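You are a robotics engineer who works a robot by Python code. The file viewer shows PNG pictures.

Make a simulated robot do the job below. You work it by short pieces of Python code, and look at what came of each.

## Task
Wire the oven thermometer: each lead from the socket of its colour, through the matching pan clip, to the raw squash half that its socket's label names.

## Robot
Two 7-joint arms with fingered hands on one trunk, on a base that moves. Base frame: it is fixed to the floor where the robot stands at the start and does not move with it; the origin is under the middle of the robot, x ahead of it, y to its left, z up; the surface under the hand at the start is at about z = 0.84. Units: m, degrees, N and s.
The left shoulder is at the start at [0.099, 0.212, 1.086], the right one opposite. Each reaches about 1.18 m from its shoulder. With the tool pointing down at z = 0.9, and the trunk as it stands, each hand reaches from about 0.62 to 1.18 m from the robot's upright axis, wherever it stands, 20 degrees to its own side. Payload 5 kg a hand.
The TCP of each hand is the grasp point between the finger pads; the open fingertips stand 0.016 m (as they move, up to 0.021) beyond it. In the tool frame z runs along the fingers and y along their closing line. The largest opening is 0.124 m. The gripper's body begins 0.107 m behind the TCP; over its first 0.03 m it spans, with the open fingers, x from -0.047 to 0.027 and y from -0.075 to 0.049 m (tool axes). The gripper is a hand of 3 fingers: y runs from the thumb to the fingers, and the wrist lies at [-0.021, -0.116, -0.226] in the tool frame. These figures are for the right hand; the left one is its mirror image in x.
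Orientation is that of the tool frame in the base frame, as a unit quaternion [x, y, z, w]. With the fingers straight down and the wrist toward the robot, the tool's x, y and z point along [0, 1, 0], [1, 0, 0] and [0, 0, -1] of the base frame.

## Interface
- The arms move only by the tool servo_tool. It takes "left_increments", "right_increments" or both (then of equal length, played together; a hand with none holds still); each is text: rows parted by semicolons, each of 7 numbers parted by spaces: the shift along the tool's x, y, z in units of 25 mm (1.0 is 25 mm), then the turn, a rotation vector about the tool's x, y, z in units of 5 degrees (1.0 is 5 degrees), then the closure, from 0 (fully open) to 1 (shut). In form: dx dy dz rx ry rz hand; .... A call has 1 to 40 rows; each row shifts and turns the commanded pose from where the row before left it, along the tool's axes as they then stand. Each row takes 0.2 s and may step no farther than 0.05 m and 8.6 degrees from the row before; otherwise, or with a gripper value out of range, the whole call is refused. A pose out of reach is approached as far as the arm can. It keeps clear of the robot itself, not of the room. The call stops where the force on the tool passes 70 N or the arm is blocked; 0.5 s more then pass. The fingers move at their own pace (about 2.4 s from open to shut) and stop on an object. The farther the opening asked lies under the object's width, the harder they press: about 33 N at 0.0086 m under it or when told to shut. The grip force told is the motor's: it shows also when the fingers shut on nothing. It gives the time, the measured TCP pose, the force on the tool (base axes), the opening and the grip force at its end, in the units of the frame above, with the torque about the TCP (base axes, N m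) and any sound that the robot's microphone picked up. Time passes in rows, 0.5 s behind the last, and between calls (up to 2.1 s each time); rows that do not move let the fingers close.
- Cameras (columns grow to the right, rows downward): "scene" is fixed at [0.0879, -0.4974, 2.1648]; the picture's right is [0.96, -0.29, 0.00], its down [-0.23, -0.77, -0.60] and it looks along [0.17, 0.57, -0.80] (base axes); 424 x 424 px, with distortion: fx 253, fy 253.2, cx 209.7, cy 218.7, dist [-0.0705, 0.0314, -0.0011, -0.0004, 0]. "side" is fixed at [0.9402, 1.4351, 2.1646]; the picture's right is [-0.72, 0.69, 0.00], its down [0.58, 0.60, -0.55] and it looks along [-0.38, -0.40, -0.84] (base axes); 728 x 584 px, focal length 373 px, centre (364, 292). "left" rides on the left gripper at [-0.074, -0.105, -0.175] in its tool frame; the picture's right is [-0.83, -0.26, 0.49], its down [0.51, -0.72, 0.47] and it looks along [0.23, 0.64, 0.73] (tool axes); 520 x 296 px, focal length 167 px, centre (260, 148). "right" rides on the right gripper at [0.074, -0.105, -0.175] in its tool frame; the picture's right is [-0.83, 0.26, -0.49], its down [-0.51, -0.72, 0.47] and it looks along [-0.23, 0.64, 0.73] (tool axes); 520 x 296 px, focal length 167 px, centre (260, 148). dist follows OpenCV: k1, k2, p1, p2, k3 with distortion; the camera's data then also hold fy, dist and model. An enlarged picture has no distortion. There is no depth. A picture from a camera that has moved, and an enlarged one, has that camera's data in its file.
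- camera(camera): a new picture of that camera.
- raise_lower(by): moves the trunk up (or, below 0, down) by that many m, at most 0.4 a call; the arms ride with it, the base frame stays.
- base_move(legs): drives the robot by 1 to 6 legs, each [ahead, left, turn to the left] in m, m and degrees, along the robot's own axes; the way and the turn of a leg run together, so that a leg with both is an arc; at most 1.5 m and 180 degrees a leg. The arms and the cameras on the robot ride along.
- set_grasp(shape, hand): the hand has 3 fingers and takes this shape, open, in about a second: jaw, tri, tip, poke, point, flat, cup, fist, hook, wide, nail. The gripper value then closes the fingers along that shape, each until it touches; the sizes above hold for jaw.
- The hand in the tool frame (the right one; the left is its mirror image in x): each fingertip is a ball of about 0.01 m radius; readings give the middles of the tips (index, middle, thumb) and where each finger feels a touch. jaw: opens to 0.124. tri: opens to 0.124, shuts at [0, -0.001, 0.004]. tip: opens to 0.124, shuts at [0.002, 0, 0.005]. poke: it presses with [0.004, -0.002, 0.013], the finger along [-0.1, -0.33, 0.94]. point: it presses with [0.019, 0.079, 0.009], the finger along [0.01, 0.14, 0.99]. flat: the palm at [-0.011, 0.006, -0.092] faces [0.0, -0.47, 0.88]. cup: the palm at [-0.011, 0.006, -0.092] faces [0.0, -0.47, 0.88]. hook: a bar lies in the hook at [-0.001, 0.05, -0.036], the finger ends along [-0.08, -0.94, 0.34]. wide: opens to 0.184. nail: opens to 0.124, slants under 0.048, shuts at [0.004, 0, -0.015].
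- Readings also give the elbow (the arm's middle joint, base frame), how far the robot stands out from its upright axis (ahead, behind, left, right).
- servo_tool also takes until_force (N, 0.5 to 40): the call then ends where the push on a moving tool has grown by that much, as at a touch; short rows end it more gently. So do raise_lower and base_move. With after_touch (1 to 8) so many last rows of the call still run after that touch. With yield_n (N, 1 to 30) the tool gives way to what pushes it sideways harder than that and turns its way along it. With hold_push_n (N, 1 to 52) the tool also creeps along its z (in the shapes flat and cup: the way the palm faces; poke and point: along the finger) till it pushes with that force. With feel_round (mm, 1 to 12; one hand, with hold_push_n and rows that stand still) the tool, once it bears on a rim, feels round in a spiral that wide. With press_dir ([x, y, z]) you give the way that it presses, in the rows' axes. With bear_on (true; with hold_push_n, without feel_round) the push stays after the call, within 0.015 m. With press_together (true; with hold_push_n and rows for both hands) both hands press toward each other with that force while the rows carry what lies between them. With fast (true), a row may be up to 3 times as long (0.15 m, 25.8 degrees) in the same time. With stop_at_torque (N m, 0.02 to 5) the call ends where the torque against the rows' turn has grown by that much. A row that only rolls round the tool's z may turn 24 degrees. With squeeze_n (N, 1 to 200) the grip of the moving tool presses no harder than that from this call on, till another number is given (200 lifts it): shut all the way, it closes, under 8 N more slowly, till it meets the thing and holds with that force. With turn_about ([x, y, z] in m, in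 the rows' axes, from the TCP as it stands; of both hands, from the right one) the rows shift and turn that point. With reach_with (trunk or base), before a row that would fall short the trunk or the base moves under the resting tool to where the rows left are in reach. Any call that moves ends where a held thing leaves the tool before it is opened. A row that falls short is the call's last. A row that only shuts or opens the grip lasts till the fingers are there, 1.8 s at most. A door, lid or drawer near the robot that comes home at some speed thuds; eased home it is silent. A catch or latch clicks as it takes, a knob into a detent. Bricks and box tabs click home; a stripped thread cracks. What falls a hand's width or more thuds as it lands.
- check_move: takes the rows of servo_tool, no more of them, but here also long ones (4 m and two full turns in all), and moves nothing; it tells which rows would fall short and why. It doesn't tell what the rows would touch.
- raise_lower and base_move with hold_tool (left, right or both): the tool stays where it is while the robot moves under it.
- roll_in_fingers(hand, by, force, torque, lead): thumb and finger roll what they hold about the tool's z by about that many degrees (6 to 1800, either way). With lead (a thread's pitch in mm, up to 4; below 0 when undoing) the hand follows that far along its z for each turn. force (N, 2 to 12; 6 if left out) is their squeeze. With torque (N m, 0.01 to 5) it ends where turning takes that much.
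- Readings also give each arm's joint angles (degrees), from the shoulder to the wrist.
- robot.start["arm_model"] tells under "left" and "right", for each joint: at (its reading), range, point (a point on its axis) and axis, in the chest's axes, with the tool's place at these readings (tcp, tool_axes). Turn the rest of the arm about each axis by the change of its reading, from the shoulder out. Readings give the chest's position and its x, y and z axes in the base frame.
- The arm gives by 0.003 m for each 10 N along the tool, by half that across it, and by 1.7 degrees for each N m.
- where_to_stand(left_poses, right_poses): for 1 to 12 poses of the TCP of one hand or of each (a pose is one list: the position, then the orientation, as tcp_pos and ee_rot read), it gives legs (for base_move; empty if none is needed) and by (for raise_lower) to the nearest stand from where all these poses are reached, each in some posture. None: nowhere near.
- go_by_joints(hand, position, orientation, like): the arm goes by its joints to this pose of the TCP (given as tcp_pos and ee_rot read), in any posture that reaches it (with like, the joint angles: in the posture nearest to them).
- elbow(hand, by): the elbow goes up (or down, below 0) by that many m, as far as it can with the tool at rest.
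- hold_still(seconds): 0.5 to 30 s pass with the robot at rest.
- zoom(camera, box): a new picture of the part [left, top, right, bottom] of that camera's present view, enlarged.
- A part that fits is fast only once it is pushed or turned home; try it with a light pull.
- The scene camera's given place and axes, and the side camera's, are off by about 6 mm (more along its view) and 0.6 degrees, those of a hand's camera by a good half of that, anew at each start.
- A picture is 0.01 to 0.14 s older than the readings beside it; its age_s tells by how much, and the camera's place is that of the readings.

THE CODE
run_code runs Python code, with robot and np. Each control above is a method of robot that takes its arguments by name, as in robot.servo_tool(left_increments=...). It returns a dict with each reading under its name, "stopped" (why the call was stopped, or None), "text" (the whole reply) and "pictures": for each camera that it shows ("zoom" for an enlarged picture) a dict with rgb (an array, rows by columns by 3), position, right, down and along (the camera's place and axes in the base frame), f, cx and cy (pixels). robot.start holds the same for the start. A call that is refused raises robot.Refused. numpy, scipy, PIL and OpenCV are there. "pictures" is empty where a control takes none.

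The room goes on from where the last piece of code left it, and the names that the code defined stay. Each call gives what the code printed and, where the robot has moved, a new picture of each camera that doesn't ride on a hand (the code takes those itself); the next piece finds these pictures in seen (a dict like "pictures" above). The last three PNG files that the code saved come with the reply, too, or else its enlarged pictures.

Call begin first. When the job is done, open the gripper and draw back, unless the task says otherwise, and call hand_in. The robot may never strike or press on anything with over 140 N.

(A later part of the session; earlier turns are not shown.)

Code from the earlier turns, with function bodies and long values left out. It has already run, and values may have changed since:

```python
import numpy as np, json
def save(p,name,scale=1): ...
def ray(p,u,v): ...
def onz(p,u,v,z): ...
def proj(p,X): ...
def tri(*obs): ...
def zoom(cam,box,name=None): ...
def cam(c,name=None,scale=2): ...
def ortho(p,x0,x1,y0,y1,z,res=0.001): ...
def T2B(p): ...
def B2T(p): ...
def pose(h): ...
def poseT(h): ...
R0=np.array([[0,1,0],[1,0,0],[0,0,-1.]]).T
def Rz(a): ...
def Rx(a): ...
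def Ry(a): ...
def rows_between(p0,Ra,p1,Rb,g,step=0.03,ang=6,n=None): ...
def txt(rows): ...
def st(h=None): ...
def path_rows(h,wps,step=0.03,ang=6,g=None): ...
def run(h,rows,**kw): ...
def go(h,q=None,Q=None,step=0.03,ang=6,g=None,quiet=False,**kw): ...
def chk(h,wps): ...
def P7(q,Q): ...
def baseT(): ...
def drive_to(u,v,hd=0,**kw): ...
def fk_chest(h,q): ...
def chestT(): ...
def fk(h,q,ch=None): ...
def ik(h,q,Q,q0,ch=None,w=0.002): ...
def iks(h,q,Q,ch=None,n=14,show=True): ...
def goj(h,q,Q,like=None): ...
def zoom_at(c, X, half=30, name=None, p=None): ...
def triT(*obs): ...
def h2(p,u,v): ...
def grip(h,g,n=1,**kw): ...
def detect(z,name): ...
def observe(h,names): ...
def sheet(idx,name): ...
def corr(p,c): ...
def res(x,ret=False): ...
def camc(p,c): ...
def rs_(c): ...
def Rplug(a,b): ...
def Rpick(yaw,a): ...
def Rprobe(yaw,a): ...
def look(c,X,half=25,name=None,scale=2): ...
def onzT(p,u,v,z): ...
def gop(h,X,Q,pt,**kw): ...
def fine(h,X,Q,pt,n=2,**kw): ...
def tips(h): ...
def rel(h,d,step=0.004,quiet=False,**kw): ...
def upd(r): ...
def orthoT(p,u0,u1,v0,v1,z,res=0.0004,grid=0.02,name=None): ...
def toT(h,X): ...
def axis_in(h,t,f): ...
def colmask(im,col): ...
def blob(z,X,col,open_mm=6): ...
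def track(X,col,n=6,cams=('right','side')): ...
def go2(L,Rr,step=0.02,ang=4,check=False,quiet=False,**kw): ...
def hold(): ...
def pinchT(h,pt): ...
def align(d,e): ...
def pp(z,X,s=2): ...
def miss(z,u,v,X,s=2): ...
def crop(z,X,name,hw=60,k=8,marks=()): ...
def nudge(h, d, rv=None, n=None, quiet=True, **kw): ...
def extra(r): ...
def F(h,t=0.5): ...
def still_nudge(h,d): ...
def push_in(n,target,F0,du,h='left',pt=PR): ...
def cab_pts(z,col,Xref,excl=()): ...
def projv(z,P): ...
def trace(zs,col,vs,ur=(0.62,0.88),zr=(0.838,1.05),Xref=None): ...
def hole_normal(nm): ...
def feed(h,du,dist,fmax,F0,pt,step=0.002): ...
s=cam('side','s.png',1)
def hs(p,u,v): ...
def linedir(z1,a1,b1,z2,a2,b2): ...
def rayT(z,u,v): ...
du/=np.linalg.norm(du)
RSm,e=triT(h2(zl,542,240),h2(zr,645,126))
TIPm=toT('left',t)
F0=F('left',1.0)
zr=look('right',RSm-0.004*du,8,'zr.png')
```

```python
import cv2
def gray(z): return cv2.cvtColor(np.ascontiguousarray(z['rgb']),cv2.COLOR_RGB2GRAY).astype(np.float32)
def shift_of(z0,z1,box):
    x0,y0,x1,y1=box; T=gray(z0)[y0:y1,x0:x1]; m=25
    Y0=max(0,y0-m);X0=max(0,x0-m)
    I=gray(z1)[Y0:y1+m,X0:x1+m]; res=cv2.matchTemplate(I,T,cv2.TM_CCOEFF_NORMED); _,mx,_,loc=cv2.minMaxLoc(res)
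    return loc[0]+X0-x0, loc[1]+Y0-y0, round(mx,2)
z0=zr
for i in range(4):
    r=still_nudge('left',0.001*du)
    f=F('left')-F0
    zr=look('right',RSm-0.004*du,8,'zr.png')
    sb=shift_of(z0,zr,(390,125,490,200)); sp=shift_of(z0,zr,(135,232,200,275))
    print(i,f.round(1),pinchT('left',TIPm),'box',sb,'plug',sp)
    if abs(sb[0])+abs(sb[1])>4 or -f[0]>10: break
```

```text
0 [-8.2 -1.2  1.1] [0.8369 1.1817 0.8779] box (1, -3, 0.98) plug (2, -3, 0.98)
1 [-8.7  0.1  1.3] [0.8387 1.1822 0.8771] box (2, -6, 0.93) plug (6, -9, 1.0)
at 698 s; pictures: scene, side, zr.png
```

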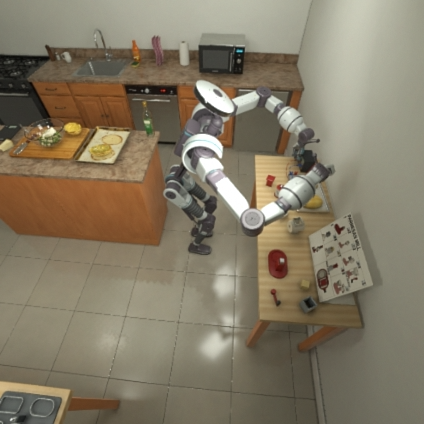

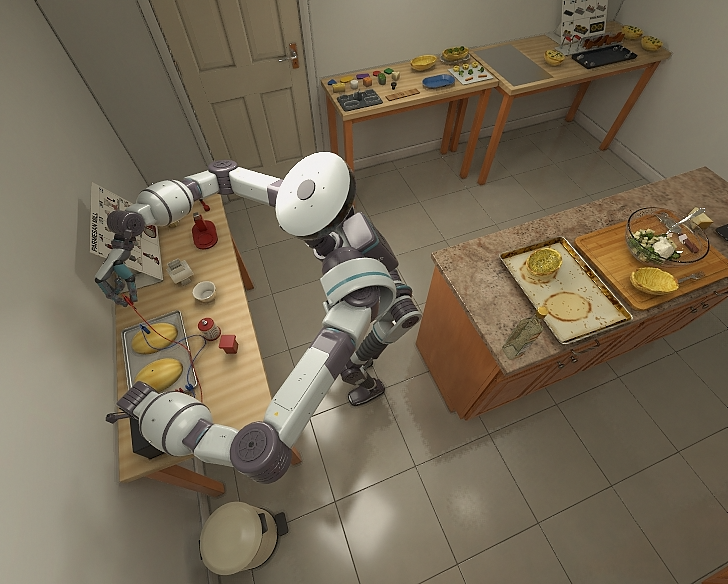

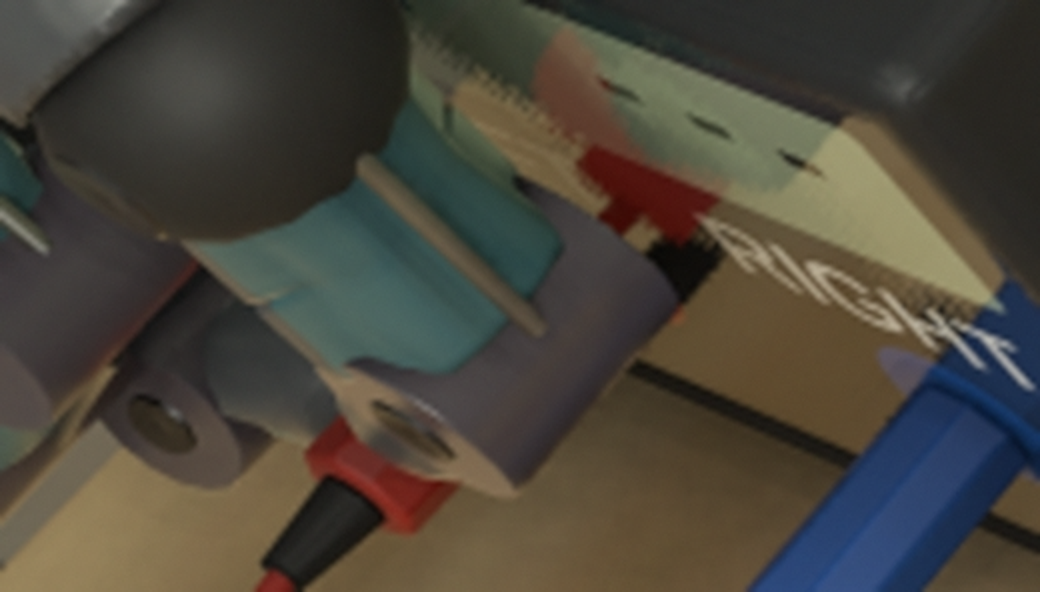

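```python
for i in range(5):
    f=F('left')-F0
    print(f.round(1), pinchT('left',TIPm))
    if -f[0]<2.0: break
    r=still_nudge('left',-0.001*du)
r=grip('left',0.84,3)
print(F('left')-F0); st('left'); print(tips('left'))
zr=look('right',RSm-0.015*du,10,'zr.png')
```

```text
[-8.3  0.   1.2] [0.8385 1.182  0.877 ]
[-6.4  0.2 -0.8] [0.8379 1.1808 0.8776]
[-3.1 -0.6 -0.4] [0.8375 1.181  0.8776]
[-1.   2.1 -1.6] [0.8375 1.1806 0.8778]
[ 0.2124 -0.7777  1.    ]
left T [0.8001 1.1715 0.8704] x [-0.981 -0.182  0.071] z [ 0.001 -0.369 -0.929] F [ 0.5 -0.5  0.3] gap 0.0209 gf 0.2 J [120.3, 45.2, -105.5, 93.2, -94.0, 91.4, -31.6] elb [0.49 1.44 1.23]
[[0.8012 1.1958 0.876 ]
 [0.7878 1.1863 0.9259]
 [0.8067 1.1581 0.8928]]
at 705 s; pictures: scene, side, zr.png
```

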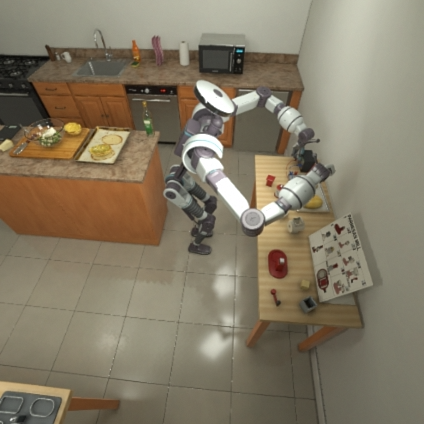

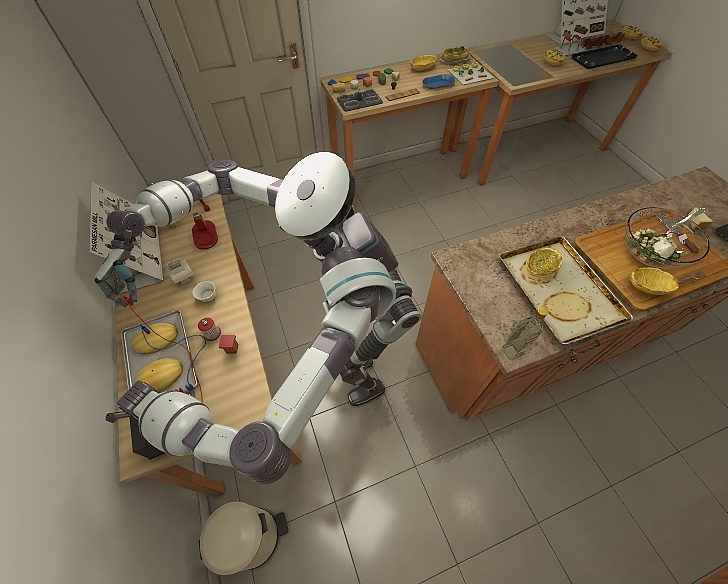

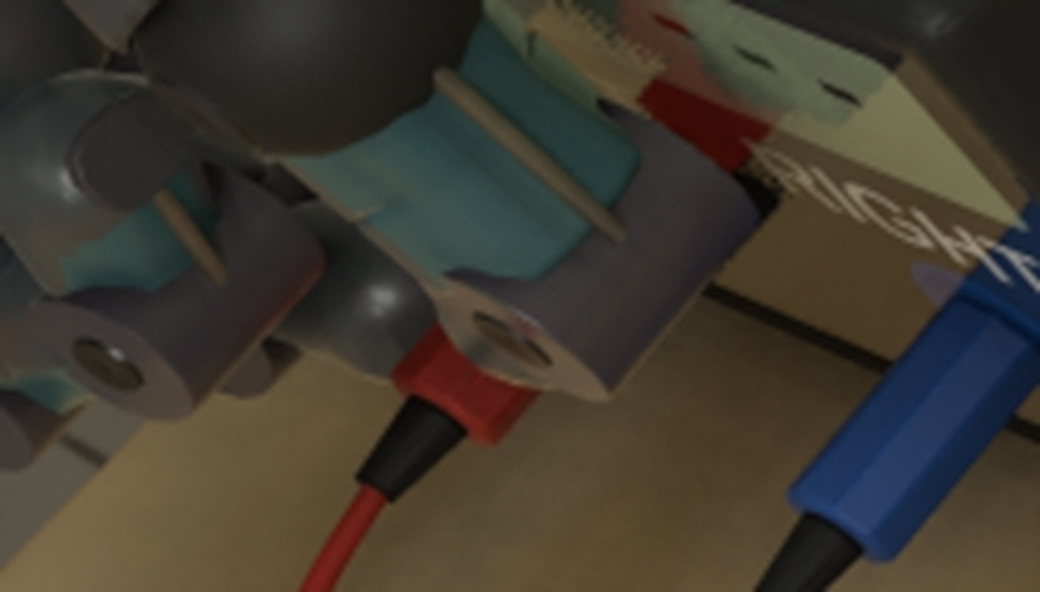

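```python
q,Q=poseT('left')
r=go('left',q-0.05*Q[:,2]+np.array([-0.003,0,0]),Q,step=0.005)
zr=look('right',RSm-0.015*du,10,'zr.png')
q,Q=poseT('left')
r=go('left',q+np.array([-0.05,0.0,0.08]),Q,step=0.015)
QV=Rz(-10)@R0@Rx(-10)
print(chk('left',[(np.array([0.64,1.17,1.03]),QV)]))
a=cam('right','r.png')
```

```text
left T [0.7982 1.191  0.9156] x [-0.981 -0.182  0.071] z [ 0.001 -0.369 -0.929] F [-0.4  0.1  0.3] gap 0.0209 gf 0.1 J [123.1, 47.8, -104.0, 94.6, -92.6, 94.8, -33.3] elb [0.47 1.45 1.25]
left T [0.7474 1.1905 0.9941] x [-0.981 -0.18   0.071] z [ 0.001 -0.369 -0.929] F [1.  0.4 0.6] gap 0.0209 gf 0.1 J [127.9, 52.6, -101.1, 103.8, -89.0, 101.2, -29.6] elb [0.44 1.48 1.28]
every row is in reach
left fingertips at the last pose, as now bent (base frame): [[1.049, 0.824, 1.049], [1.033, 0.856, 1.086], [1.016, 0.848, 1.043]]
at 710 s; pictures: scene, side, zr.png, r.png
```

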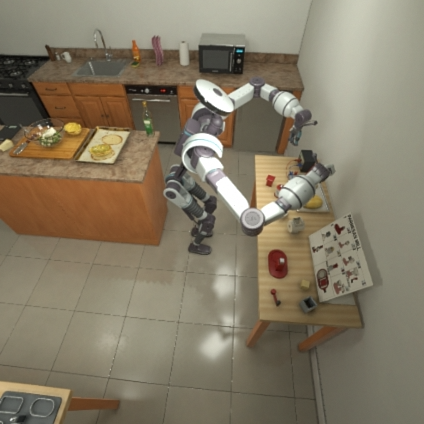

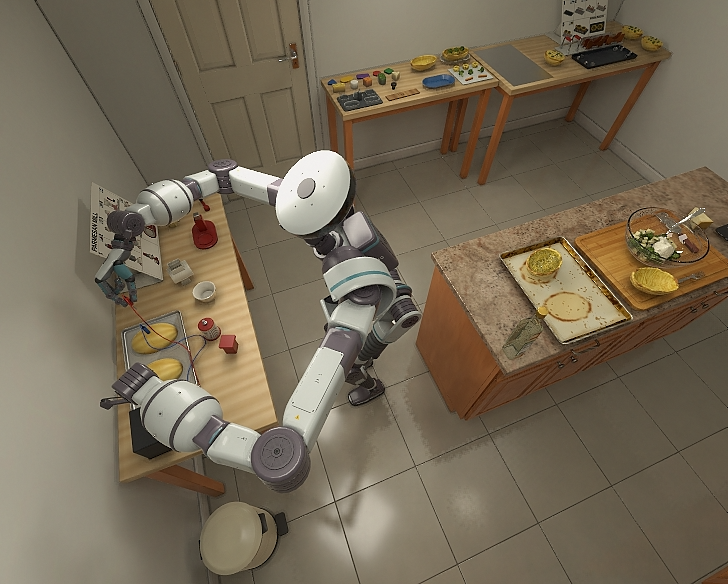

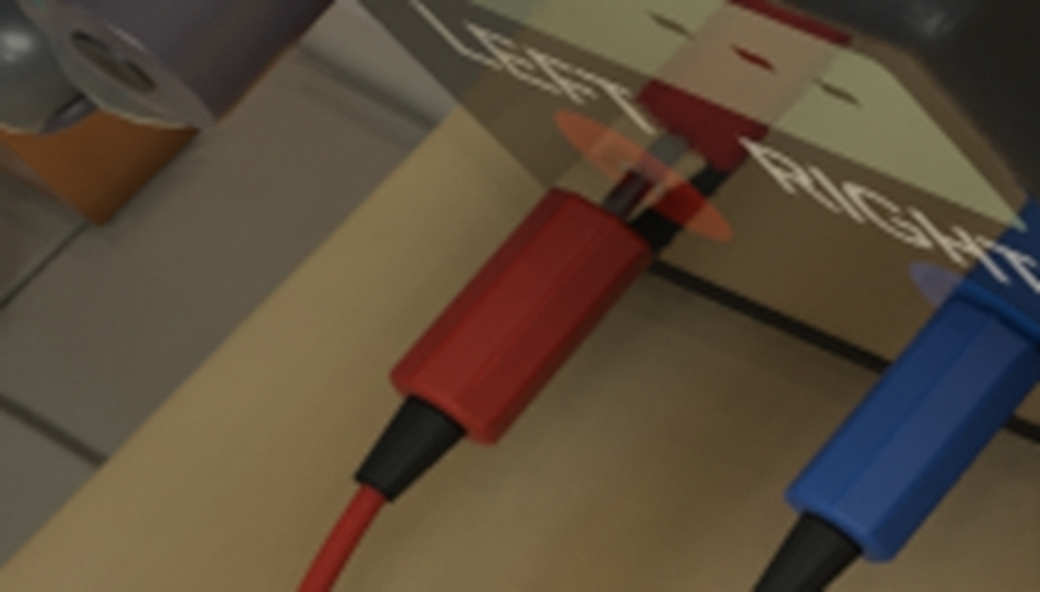

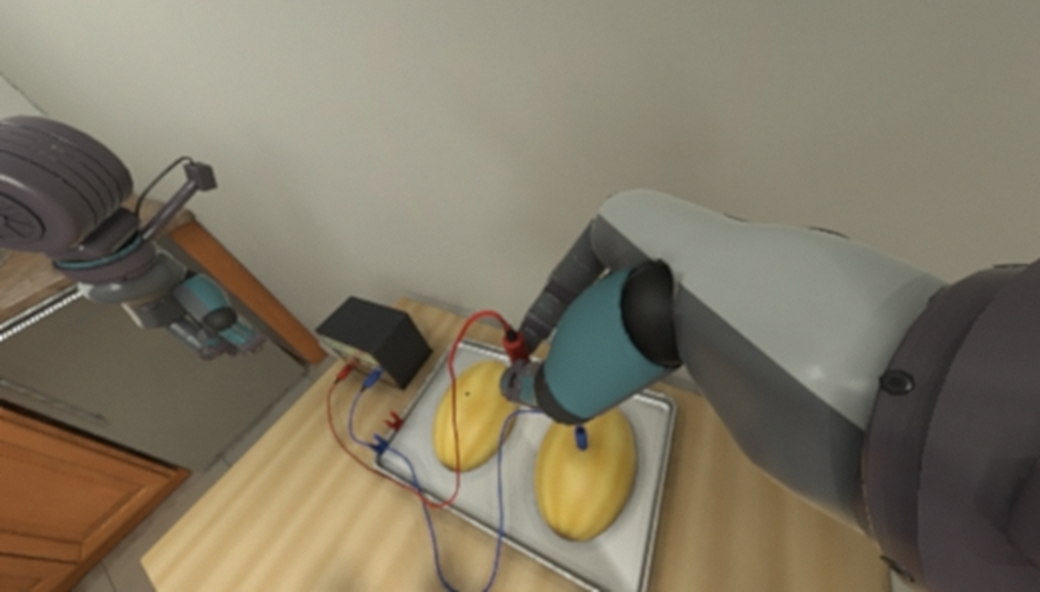

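```python
r=go('left',np.array([0.64,1.19,1.03]),QV,step=0.02,ang=5)
print(chk('right',[(np.array([0.82,0.82,1.25]),Rprobe(10,48)),(np.array([0.86,0.82,1.32]),Rprobe(10,48))]))
r=go('right',np.array([0.82,0.82,1.25]),Rprobe(10,48),step=0.01,ang=3)
CR=np.array([0.784,1.039,0.88]); CB=np.array([0.749,1.036,0.88])
l=look('left',np.array([0.775,1.08,0.89]),60,'l.png'); a=look('right',np.array([0.775,1.08,0.89]),40,'r.png')
```

```text
left T [0.6393 1.1897 1.0313] x [0.176 0.984 0.006] z [ 0.179 -0.026 -0.984] F [ 0.5 -0.9 -0.3] gap 0.0209 gf 0.0 J [130.4, 81.7, -104.0, 140.0, -129.7, 59.1, -119.7] elb [0.23 1.59 1.25]
every row is in reach
right fingertips at the last pose, as now bent (base frame): [[1.124, 0.431, 1.317], [1.094, 0.374, 1.363], [1.095, 0.434, 1.317]]
right T [0.821  0.8172 1.2468] x [-0.128  0.732  0.669] z [-0.12   0.658 -0.743] F [0.1 0.1 0.4] gap 0.0098 gf 10.2 J [114.3, 50.7, -62.3, 100.9, 94.1, -61.2, 54.1] elb [0.45 0.35 1.21]
at 719 s; pictures: scene, side, l.png, r.png
```

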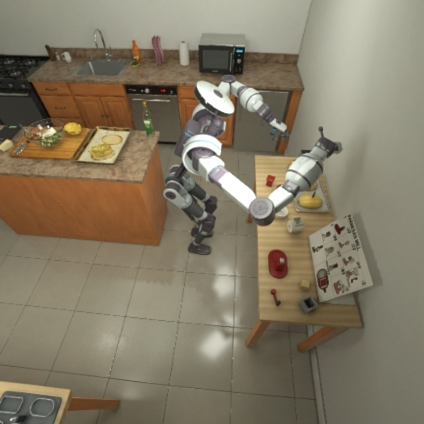

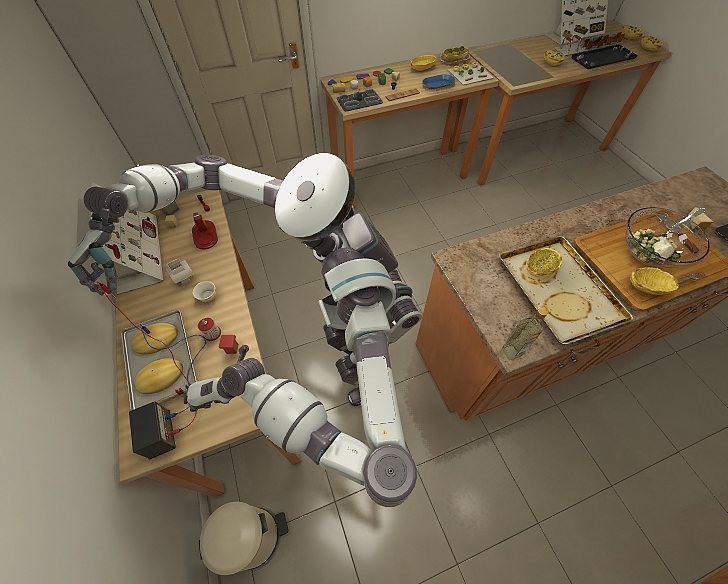

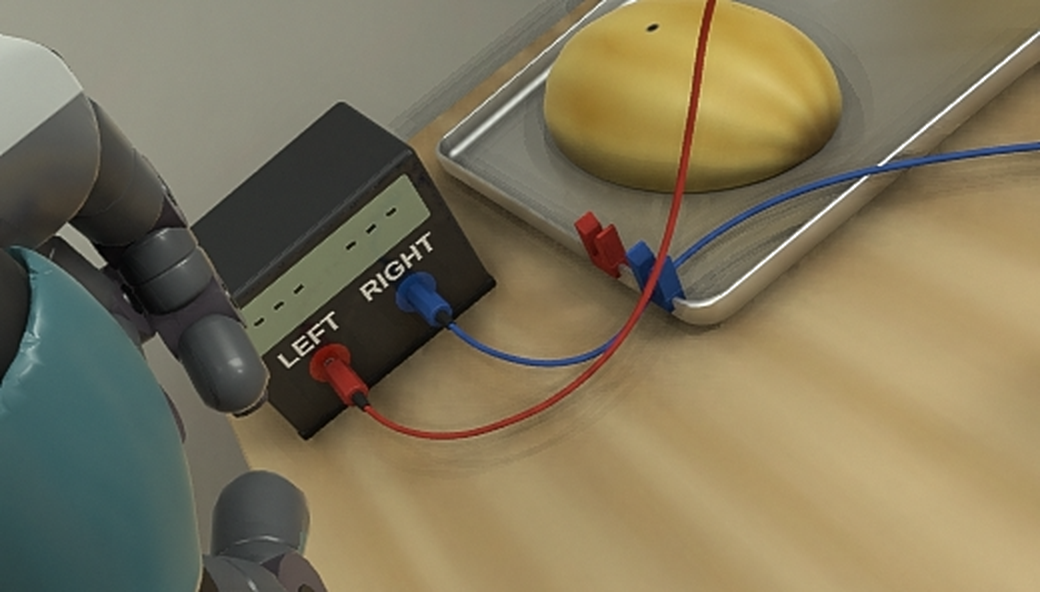

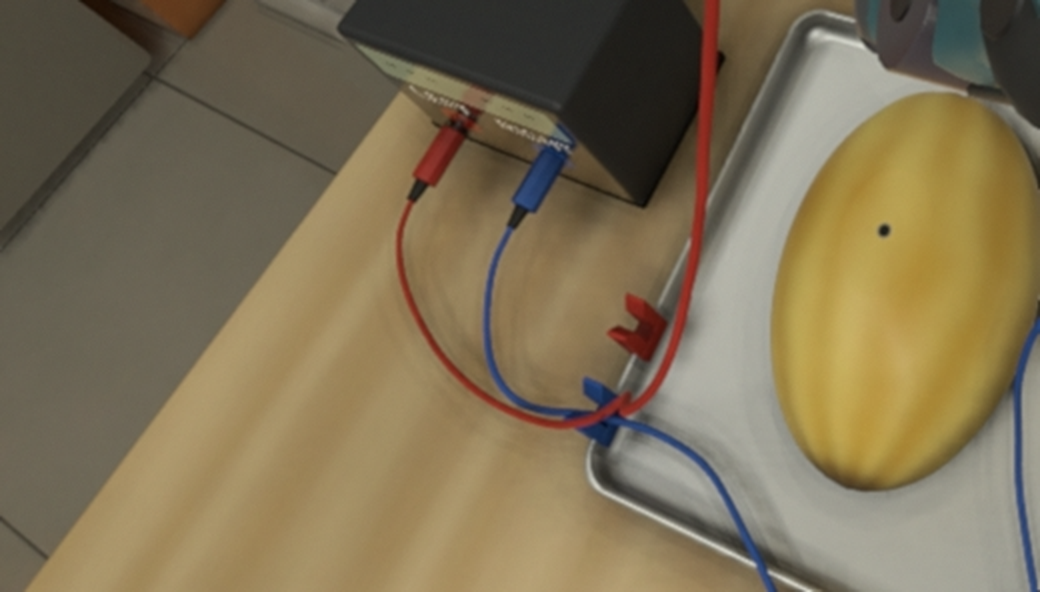

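```python
vs=[1.14,1.12,1.10,1.08,1.06,1.04,1.02,1.0,0.97]
print(trace([l,a],'r',vs,ur=(0.66,0.88),zr=(0.838,1.12)))
r=go('right',np.array([0.87,0.82,1.30]),Rprobe(10,48),step=0.008,ang=3)
l=look('left',np.array([0.775,1.08,0.89]),60,'l.png'); a=look('right',np.array([0.775,1.08,0.89]),40,'r.png')
print(trace([l,a],'r',vs,ur=(0.66,0.88),zr=(0.838,1.12)))
```

```text
v 1.140 u 0.748 z 0.856 err 1.5
v 1.120 u 0.741 z 0.855 err 1.7
v 1.100 u 0.738 z 0.853 err 1.8
v 1.080 u 0.738 z 0.854 err 1.8
v 1.060 u 0.740 z 0.858 err 1.6
v 1.040 u 0.754 z 0.850 err 1.2
v 1.020 u 0.765 z 0.856 err 2.1
v 1.000 u 0.747 z 0.926 err 2.1
v 0.970 u 0.760 z 0.958 err 1.1
[(array([0.748, 1.14 , 0.856]), np.float64(1.5212988439329798)), (array([0.741, 1.12 , 0.855]), np.float64(1.71143633297092)), (array([0.738, 1.1  , 0.853]), np.float64(1.7806572800704317)), (array([0.738, 1.08 , 0.854]), np.float64(1.7521463621453681)), (array([0.74 , 1.06 , 0.858]), np.float64(1.5942152794359203)), (array([0.754, 1.04 , 0.85 ]), np.float64(1.1570104766216287)), (array([0.765, 1.02 , 0.856]), np.float64(2.058665817332772)), (array([0.747, 1.   , 0.926]), np.float64(2.098863401413647)), (array([0.76 , 0.97 , 0.958]), np.float64(1.0735047637384139))]
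right T [0.8692 0.8201 1.3017] x [-0.131  0.731  0.669] z [-0.121  0.658 -0.743] F [-0.2 -0.4 -0.4] gap 0.0108 gf 10.5 J [118.4, 44.2, -60.8, 89.5, 95.8, -66.0, 49.6] elb [0.49 0.39 1.24]
v 1.140 u 0.762 z 0.869 err 1.6
v 1.120 u 0.763 z 0.874 err 1.9
v 1.100 u 0.766 z 0.882 err 1.6
v 1.080 u 0.801 z 0.856 err 1.1
v 1.060 u 0.779 z 0.910 err 1.8
v 1.040 u 0.777 z 0.948 err 1.7
v 1.020 u 0.782 z 0.978 err 1.0
v 1.000 u 0.808 z 0.983 err 2.5
v 0.970 u 0.826 z 0.980 err 38.2
[(array([0.762, 1.14 , 0.869]), np.float64(1.6277119131222901)), (array([0.763, 1.12 , 0.874]), np.float64(1.8962871148848668)), (array([0.766, 1.1  , 0.882]), np.float64(1.590305372053625)), (array([0.801, 1.08 , 0.856]), np.float64(1.0892264781054948)), (array([0.779, 1.06 , 0.91 ]), np.float64(1.8436565048390778)), (array([0.777, 1.04 , 0.948]), np.float64(1.6679416707944394)), (array([0.782, 1.02 , 0.978]), np.float64(1.0426736009585535)), (array([0.808, 1.   , 0.983]), np.float64(2.5498428731894394)), (array([0.826, 0.97 , 0.98 ]), np.float64(38.23042162462256))]
at 721 s; pictures: scene, side, l.png, r.png
```

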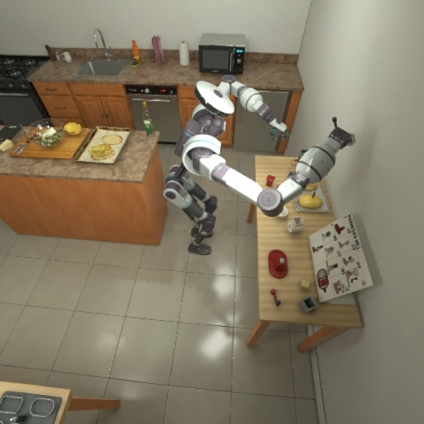

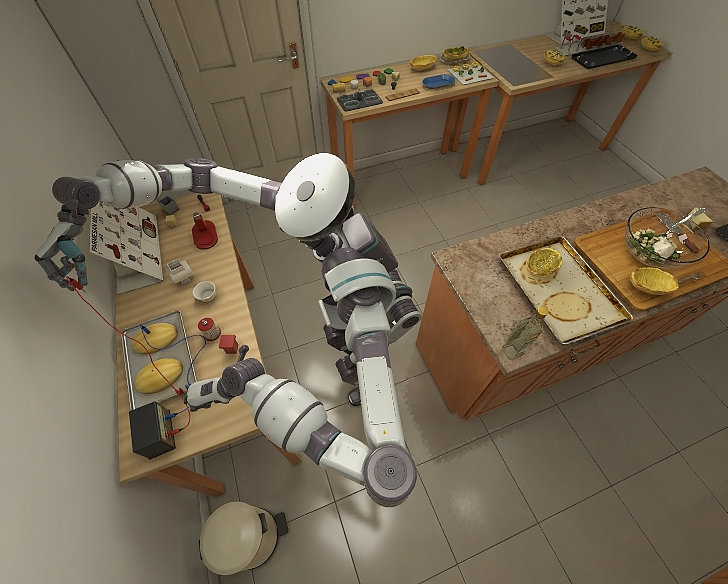

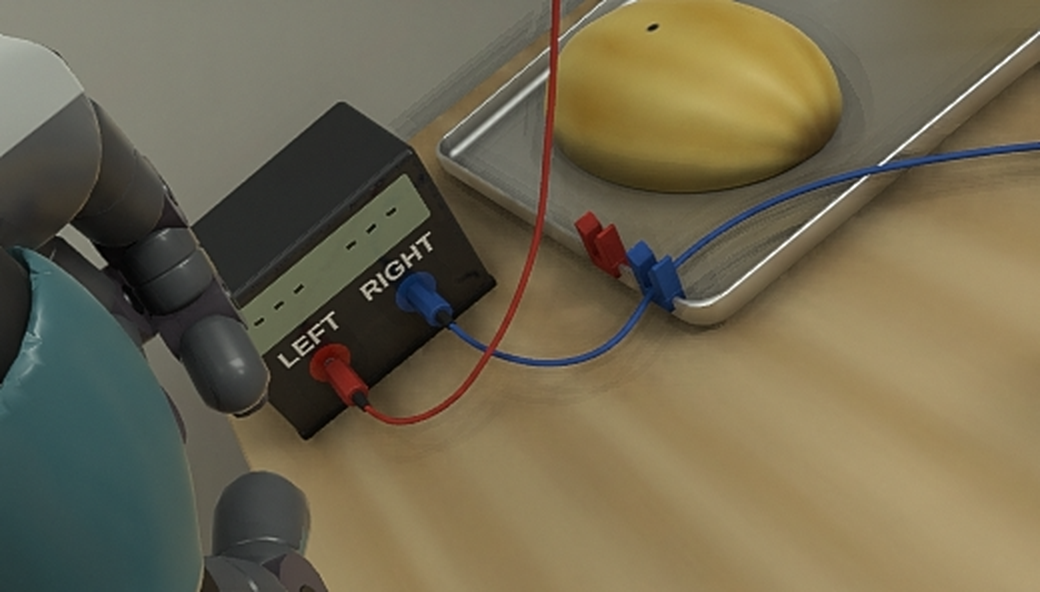

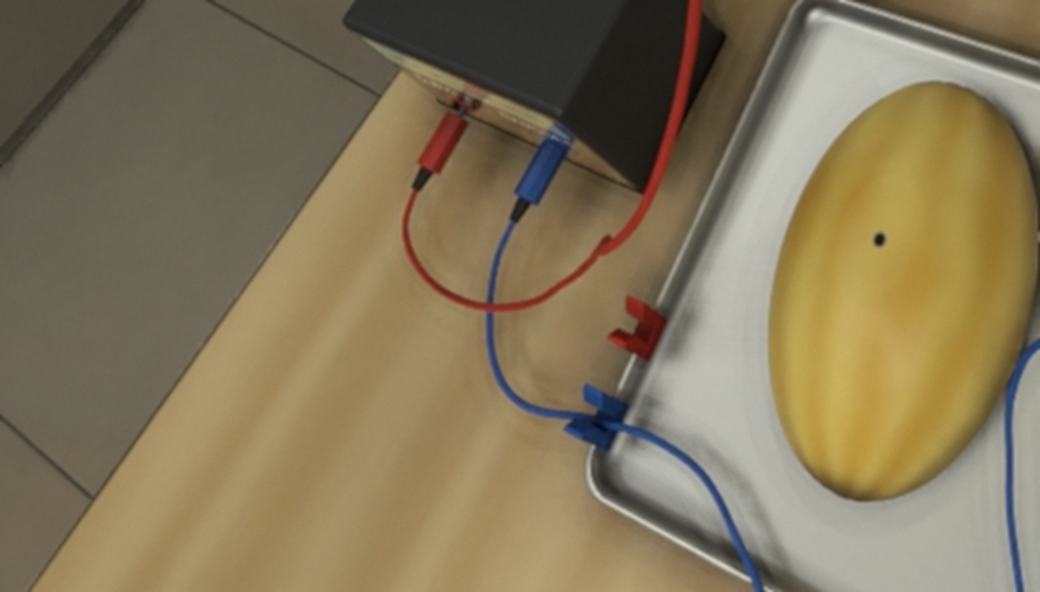

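```python
r=go('left',np.array([0.58,1.21,1.0]),QV,step=0.02,ang=5)
print(chk('right',[(np.array([0.885,0.74,1.23]),Rprobe(5,48)),(np.array([0.89,0.67,1.14]),Rprobe(5,48))]))
r=go('right',np.array([0.885,0.755,1.24]),Rprobe(5,48),step=0.008,ang=3)
def views(vs=[1.12,1.10,1.08,1.06,1.05,1.04,1.03,1.02,1.0]):
    global l,a,s
    X=np.array([0.78,1.06,0.89])
    l=look('left',X,40,'l.png'); a=look('right',X,28,'r.png'); s=look('side',X,22,'s.png',1)
    trace([l,a,s],'r',vs,ur=(0.72,0.86),zr=(0.838,1.02))
views()
```

```text
left T [0.6067 1.2019 1.0124] x [0.176 0.984 0.002] z [ 0.169 -0.029 -0.985] F [ 0.7 -0.6 -0.2] gap 0.0209 gf 0.1 J [130.7, 86.8, -104.0, 143.9, -129.8, 59.1, -121.1] elb [0.19 1.6  1.23]
every row is in reach
right fingertips at the last pose, as now bent (base frame): [[1.094, 0.282, 1.139], [1.059, 0.227, 1.184], [1.066, 0.288, 1.139]]
right T [0.8853 0.7544 1.2411] x [-0.063  0.739  0.671] z [-0.053  0.669 -0.742] F [-0.1  1.1 -0.8] gap 0.011 gf 9.8 J [113.0, 50.5, -61.2, 91.7, 93.4, -61.3, 49.0] elb [0.45 0.35 1.21]
v 1.120 u 0.765 z 0.869 err 3.9
v 1.100 u 0.767 z 0.876 err 4.1
v 1.080 u 0.771 z 0.885 err 4.0
v 1.060 u 0.777 z 0.893 err 3.5
v 1.050 u 0.774 z 0.919 err 8.0
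v 1.040 u 0.782 z 0.911 err 2.5
v 1.030 u 0.785 z 0.920 err 2.1
v 1.020 u 0.788 z 0.928 err 1.9
v 1.000 u 0.795 z 0.946 err 1.6
at 725 s; pictures: scene, side, l.png, r.png, s.png
```

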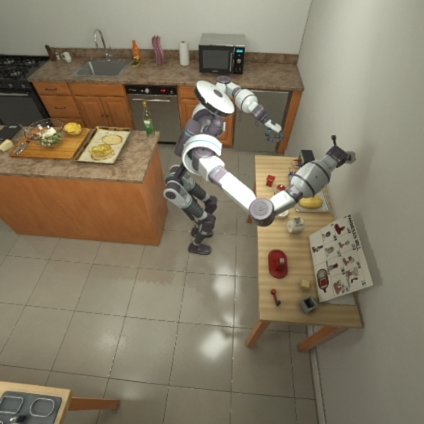

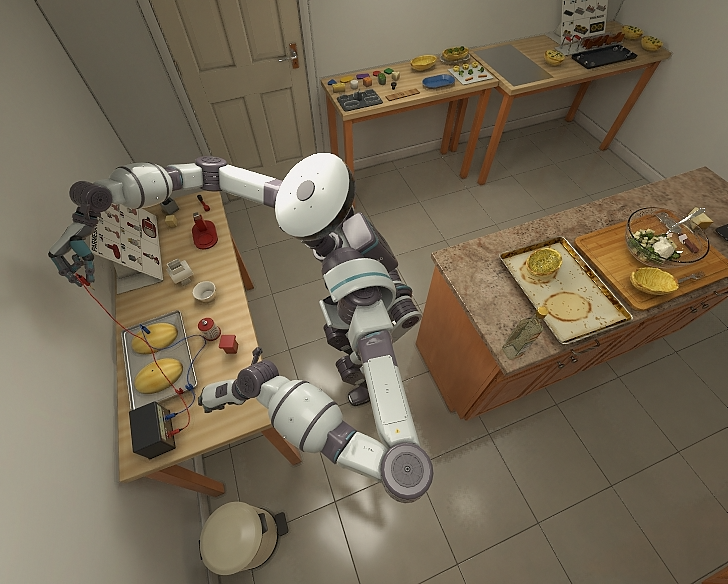

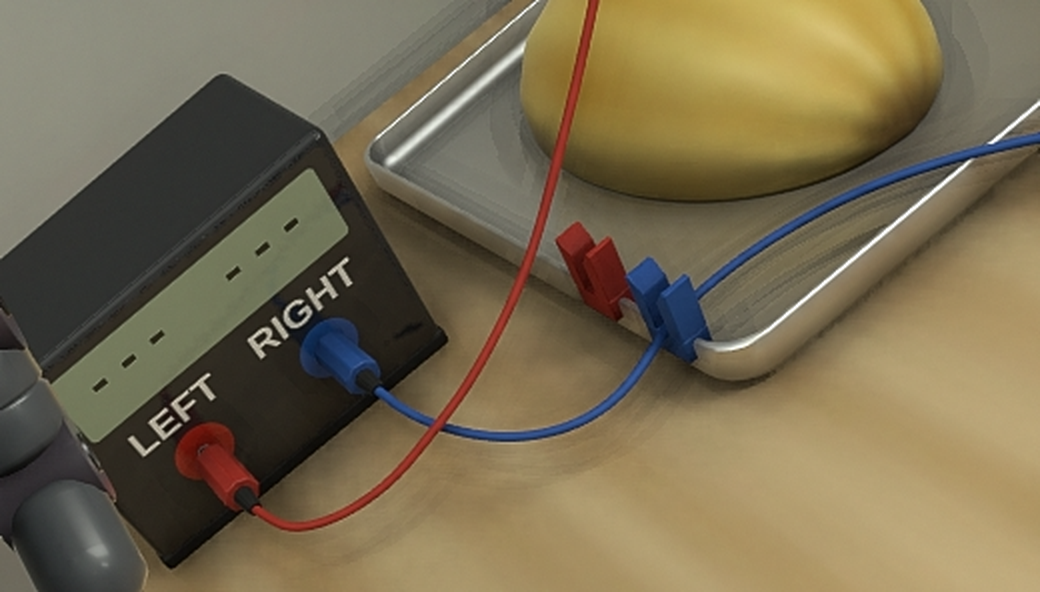

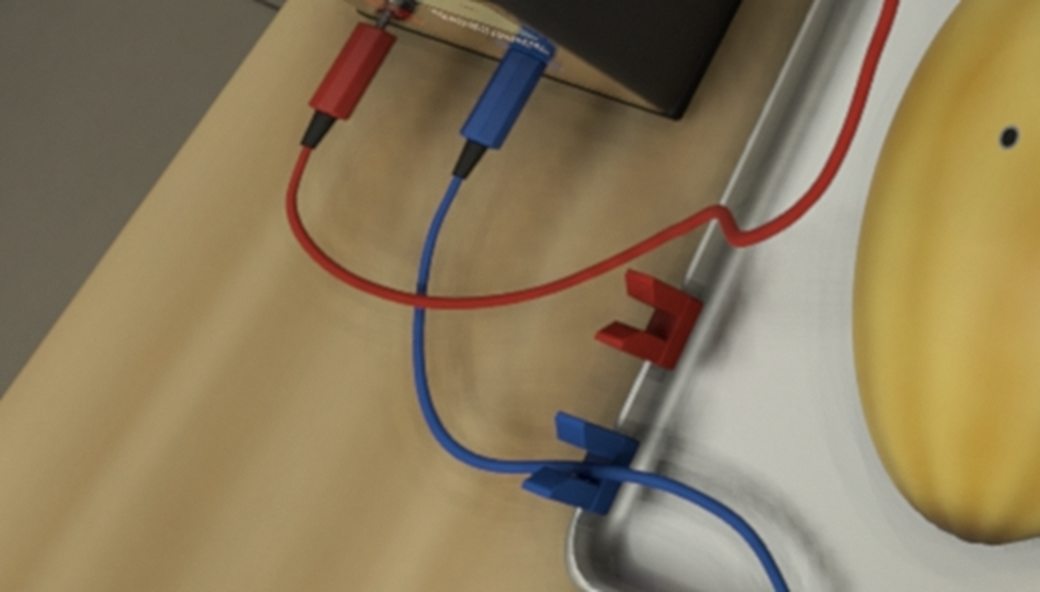

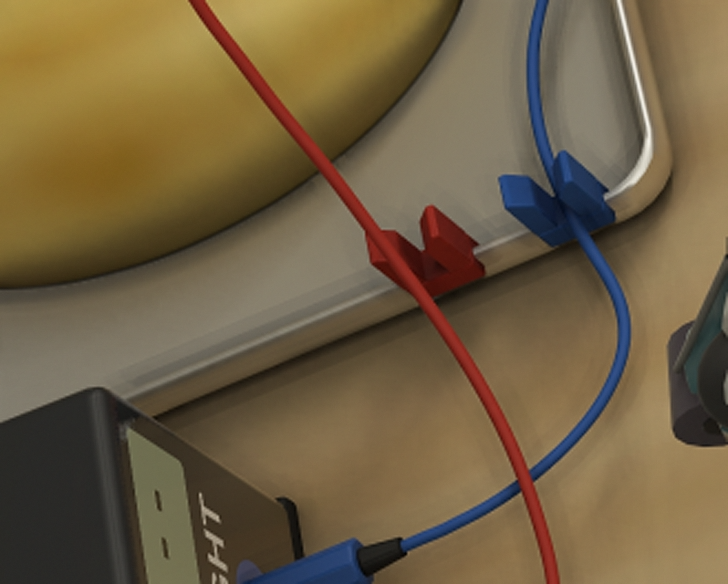

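```python
p1,e1=triT(h2(l,567,231),h2(a,629,281),h2(s,370*2,245*2)); p2,e2=triT(h2(l,600,251),h2(a,603,329),h2(s,427*2,216*2))
print(p1,e1,p2,e2,(p1+p2)/2)
r=go('right',np.array([0.893,0.725,1.205]),Rprobe(5,48),step=0.005,ang=3)
views()
```

```text
[0.7917 1.0343 0.8847] [0.0007, 0.0023, 0.0021] [0.7775 1.0328 0.8836] [0.0025, 0.0048, 0.0035] [0.7846 1.0335 0.8842]
right T [0.8935 0.7265 1.2045] x [-0.063  0.739  0.671] z [-0.053  0.669 -0.742] F [-0.1 -0.6  0.4] gap 0.011 gf 10.0 J [109.7, 52.6, -61.5, 91.0, 94.8, -58.9, 44.7] elb [0.43 0.34 1.2 ]
v 1.120 u 0.765 z 0.868 err 3.5
v 1.100 u 0.767 z 0.872 err 3.7
v 1.080 u 0.771 z 0.878 err 3.8
v 1.060 u 0.776 z 0.885 err 3.4
v 1.050 u 0.783 z 0.877 err 6.8
v 1.040 u 0.778 z 0.905 err 4.8
v 1.030 u 0.784 z 0.903 err 2.8
v 1.020 u 0.787 z 0.909 err 2.6
v 1.000 u 0.797 z 0.916 err 3.1
at 728 s; pictures: scene, side, l.png, r.png, s.png
```

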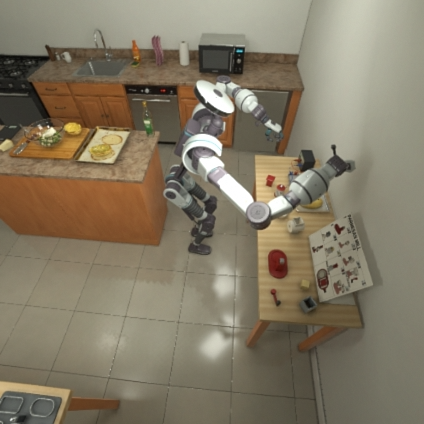

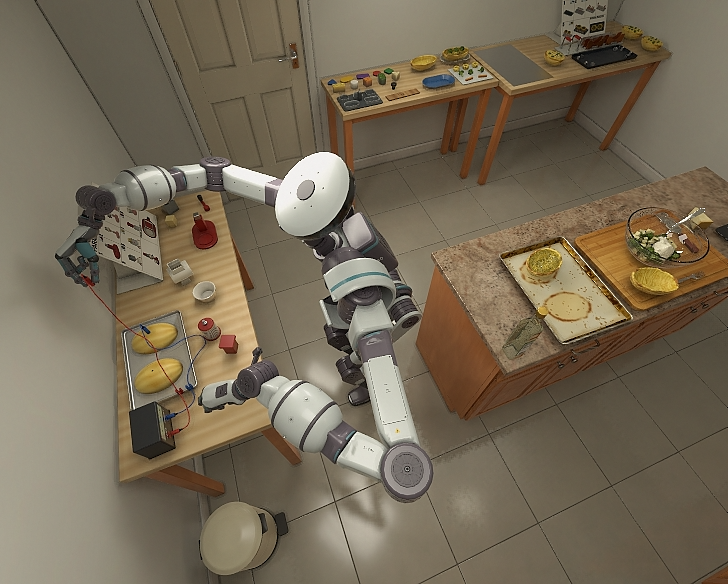

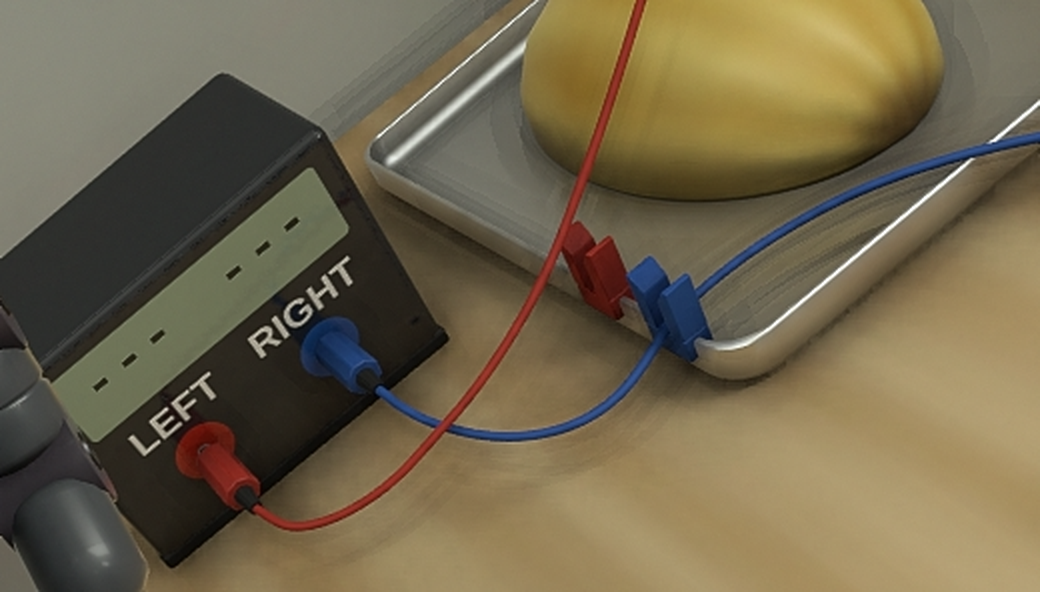

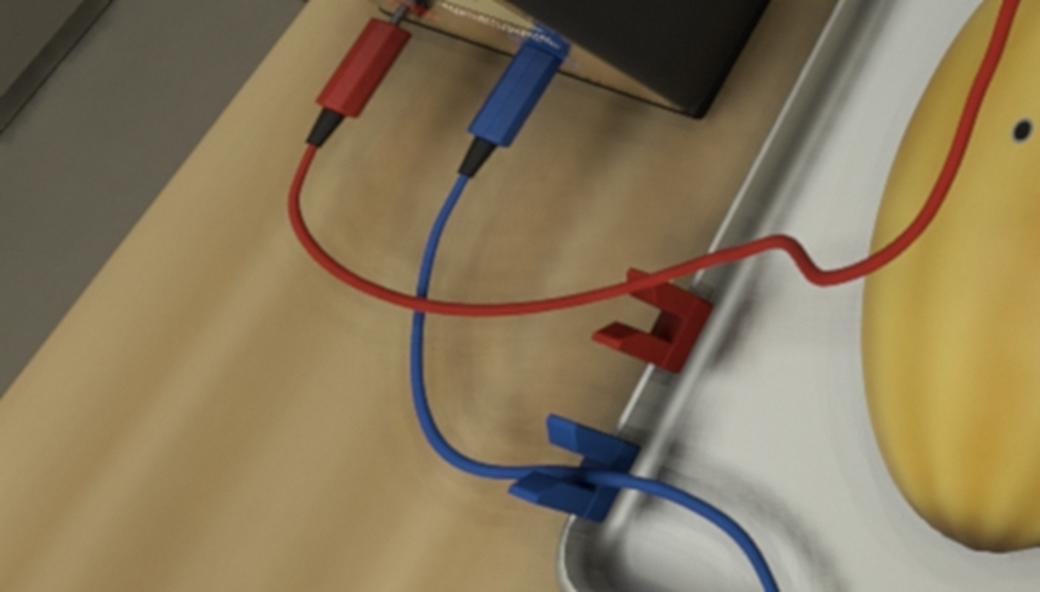

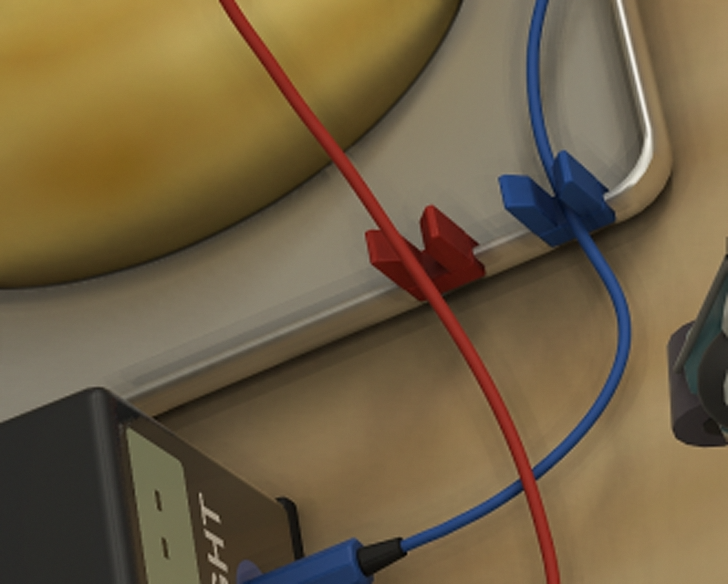

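```python
r=go('right',np.array([0.902,0.71,1.165]),Rprobe(5,48),step=0.004,ang=3)
views()
```

```text
right T [0.9017 0.7085 1.1654] x [-0.069  0.744  0.664] z [-0.061  0.662 -0.747] F [1.  0.2 0. ] gap 0.009 gf 10.0 J [106.3, 53.1, -61.0, 89.3, 95.4, -57.4, 40.2] elb [0.43 0.34 1.18]
v 1.120 u 0.763 z 0.870 err 2.6
v 1.100 u 0.765 z 0.874 err 2.6
v 1.080 u 0.769 z 0.875 err 2.6
v 1.060 u 0.775 z 0.878 err 2.7
v 1.050 u 0.779 z 0.874 err 3.5
v 1.040 u 0.782 z 0.854 err 7.3
v 1.030 u 0.780 z 0.892 err 2.1
v 1.020 u 0.785 z 0.894 err 2.5
v 1.000 u 0.796 z 0.892 err 3.5
at 730 s; pictures: scene, side, l.png, r.png, s.png
```

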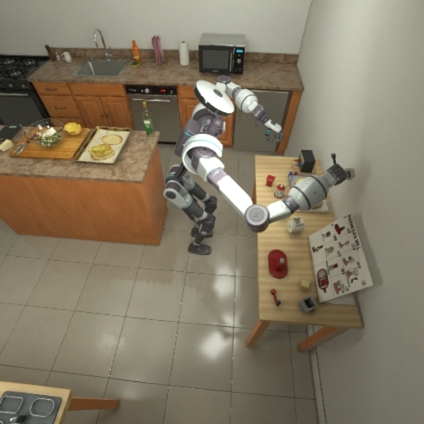

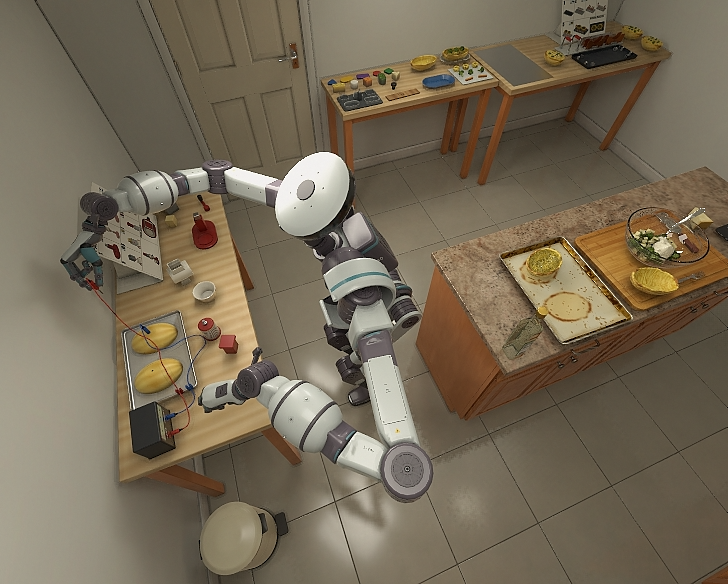

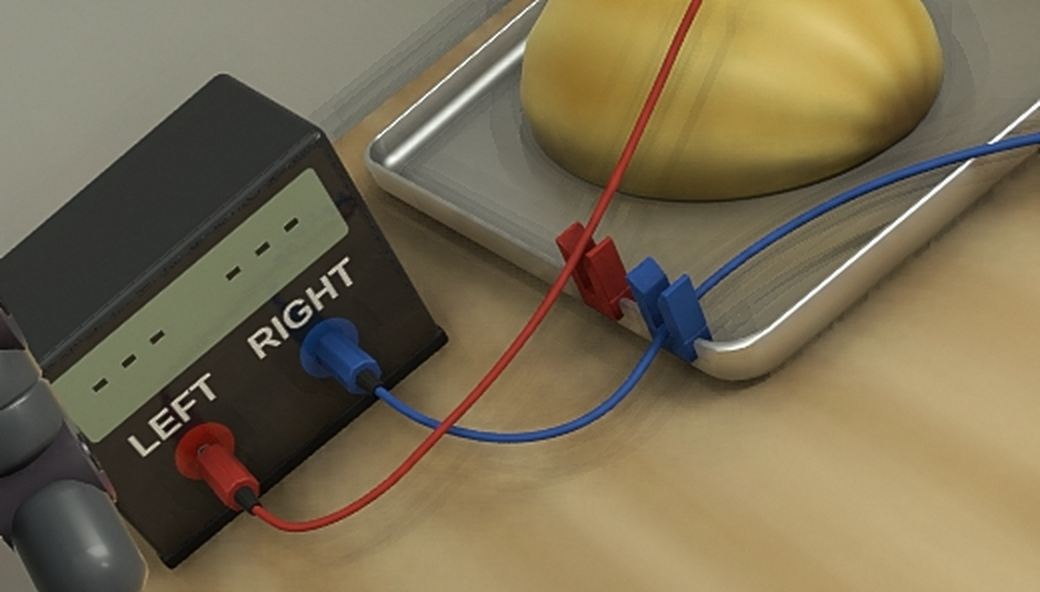

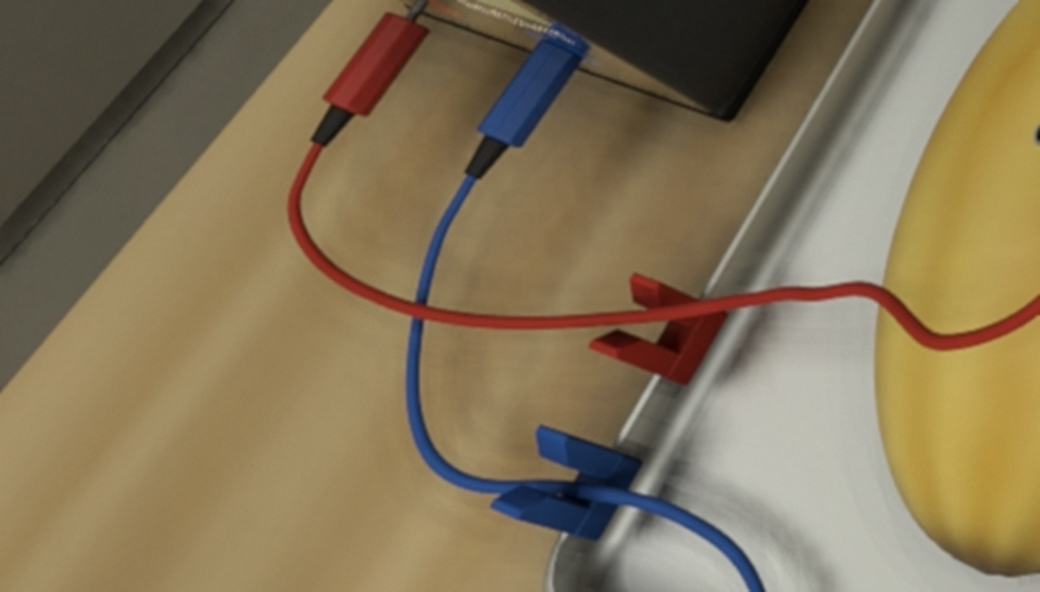

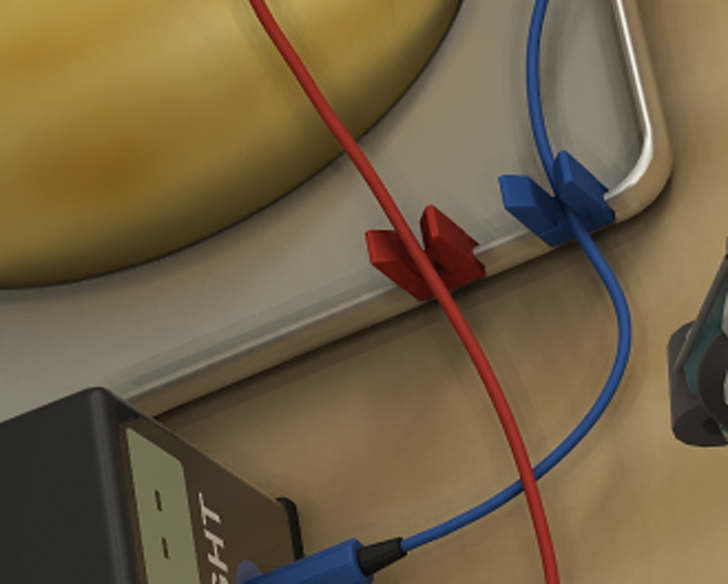

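```python
r=go('right',np.array([0.895,0.715,1.135]),Rprobe(5,48),step=0.004,ang=3)
views()
```

```text
right T [0.8932 0.715  1.1354] x [-0.065  0.741  0.668] z [-0.062  0.665 -0.744] F [-0.4  1.   0.9] gap 0.009 gf 9.8 J [104.8, 54.3, -62.5, 91.7, 94.9, -54.6, 41.2] elb [0.42 0.33 1.17]
v 1.120 u 0.764 z 0.869 err 3.0
v 1.100 u 0.766 z 0.872 err 3.0
v 1.080 u 0.770 z 0.875 err 3.0
v 1.060 u 0.776 z 0.876 err 2.8
v 1.050 u 0.780 z 0.873 err 3.2
v 1.040 u 0.775 z 0.900 err 4.9
v 1.030 u 0.778 z 0.890 err 2.9
v 1.020 u 0.785 z 0.887 err 3.6
v 1.000 u 0.793 z 0.883 err 3.2
at 732 s; pictures: scene, side, l.png, r.png, s.png
```

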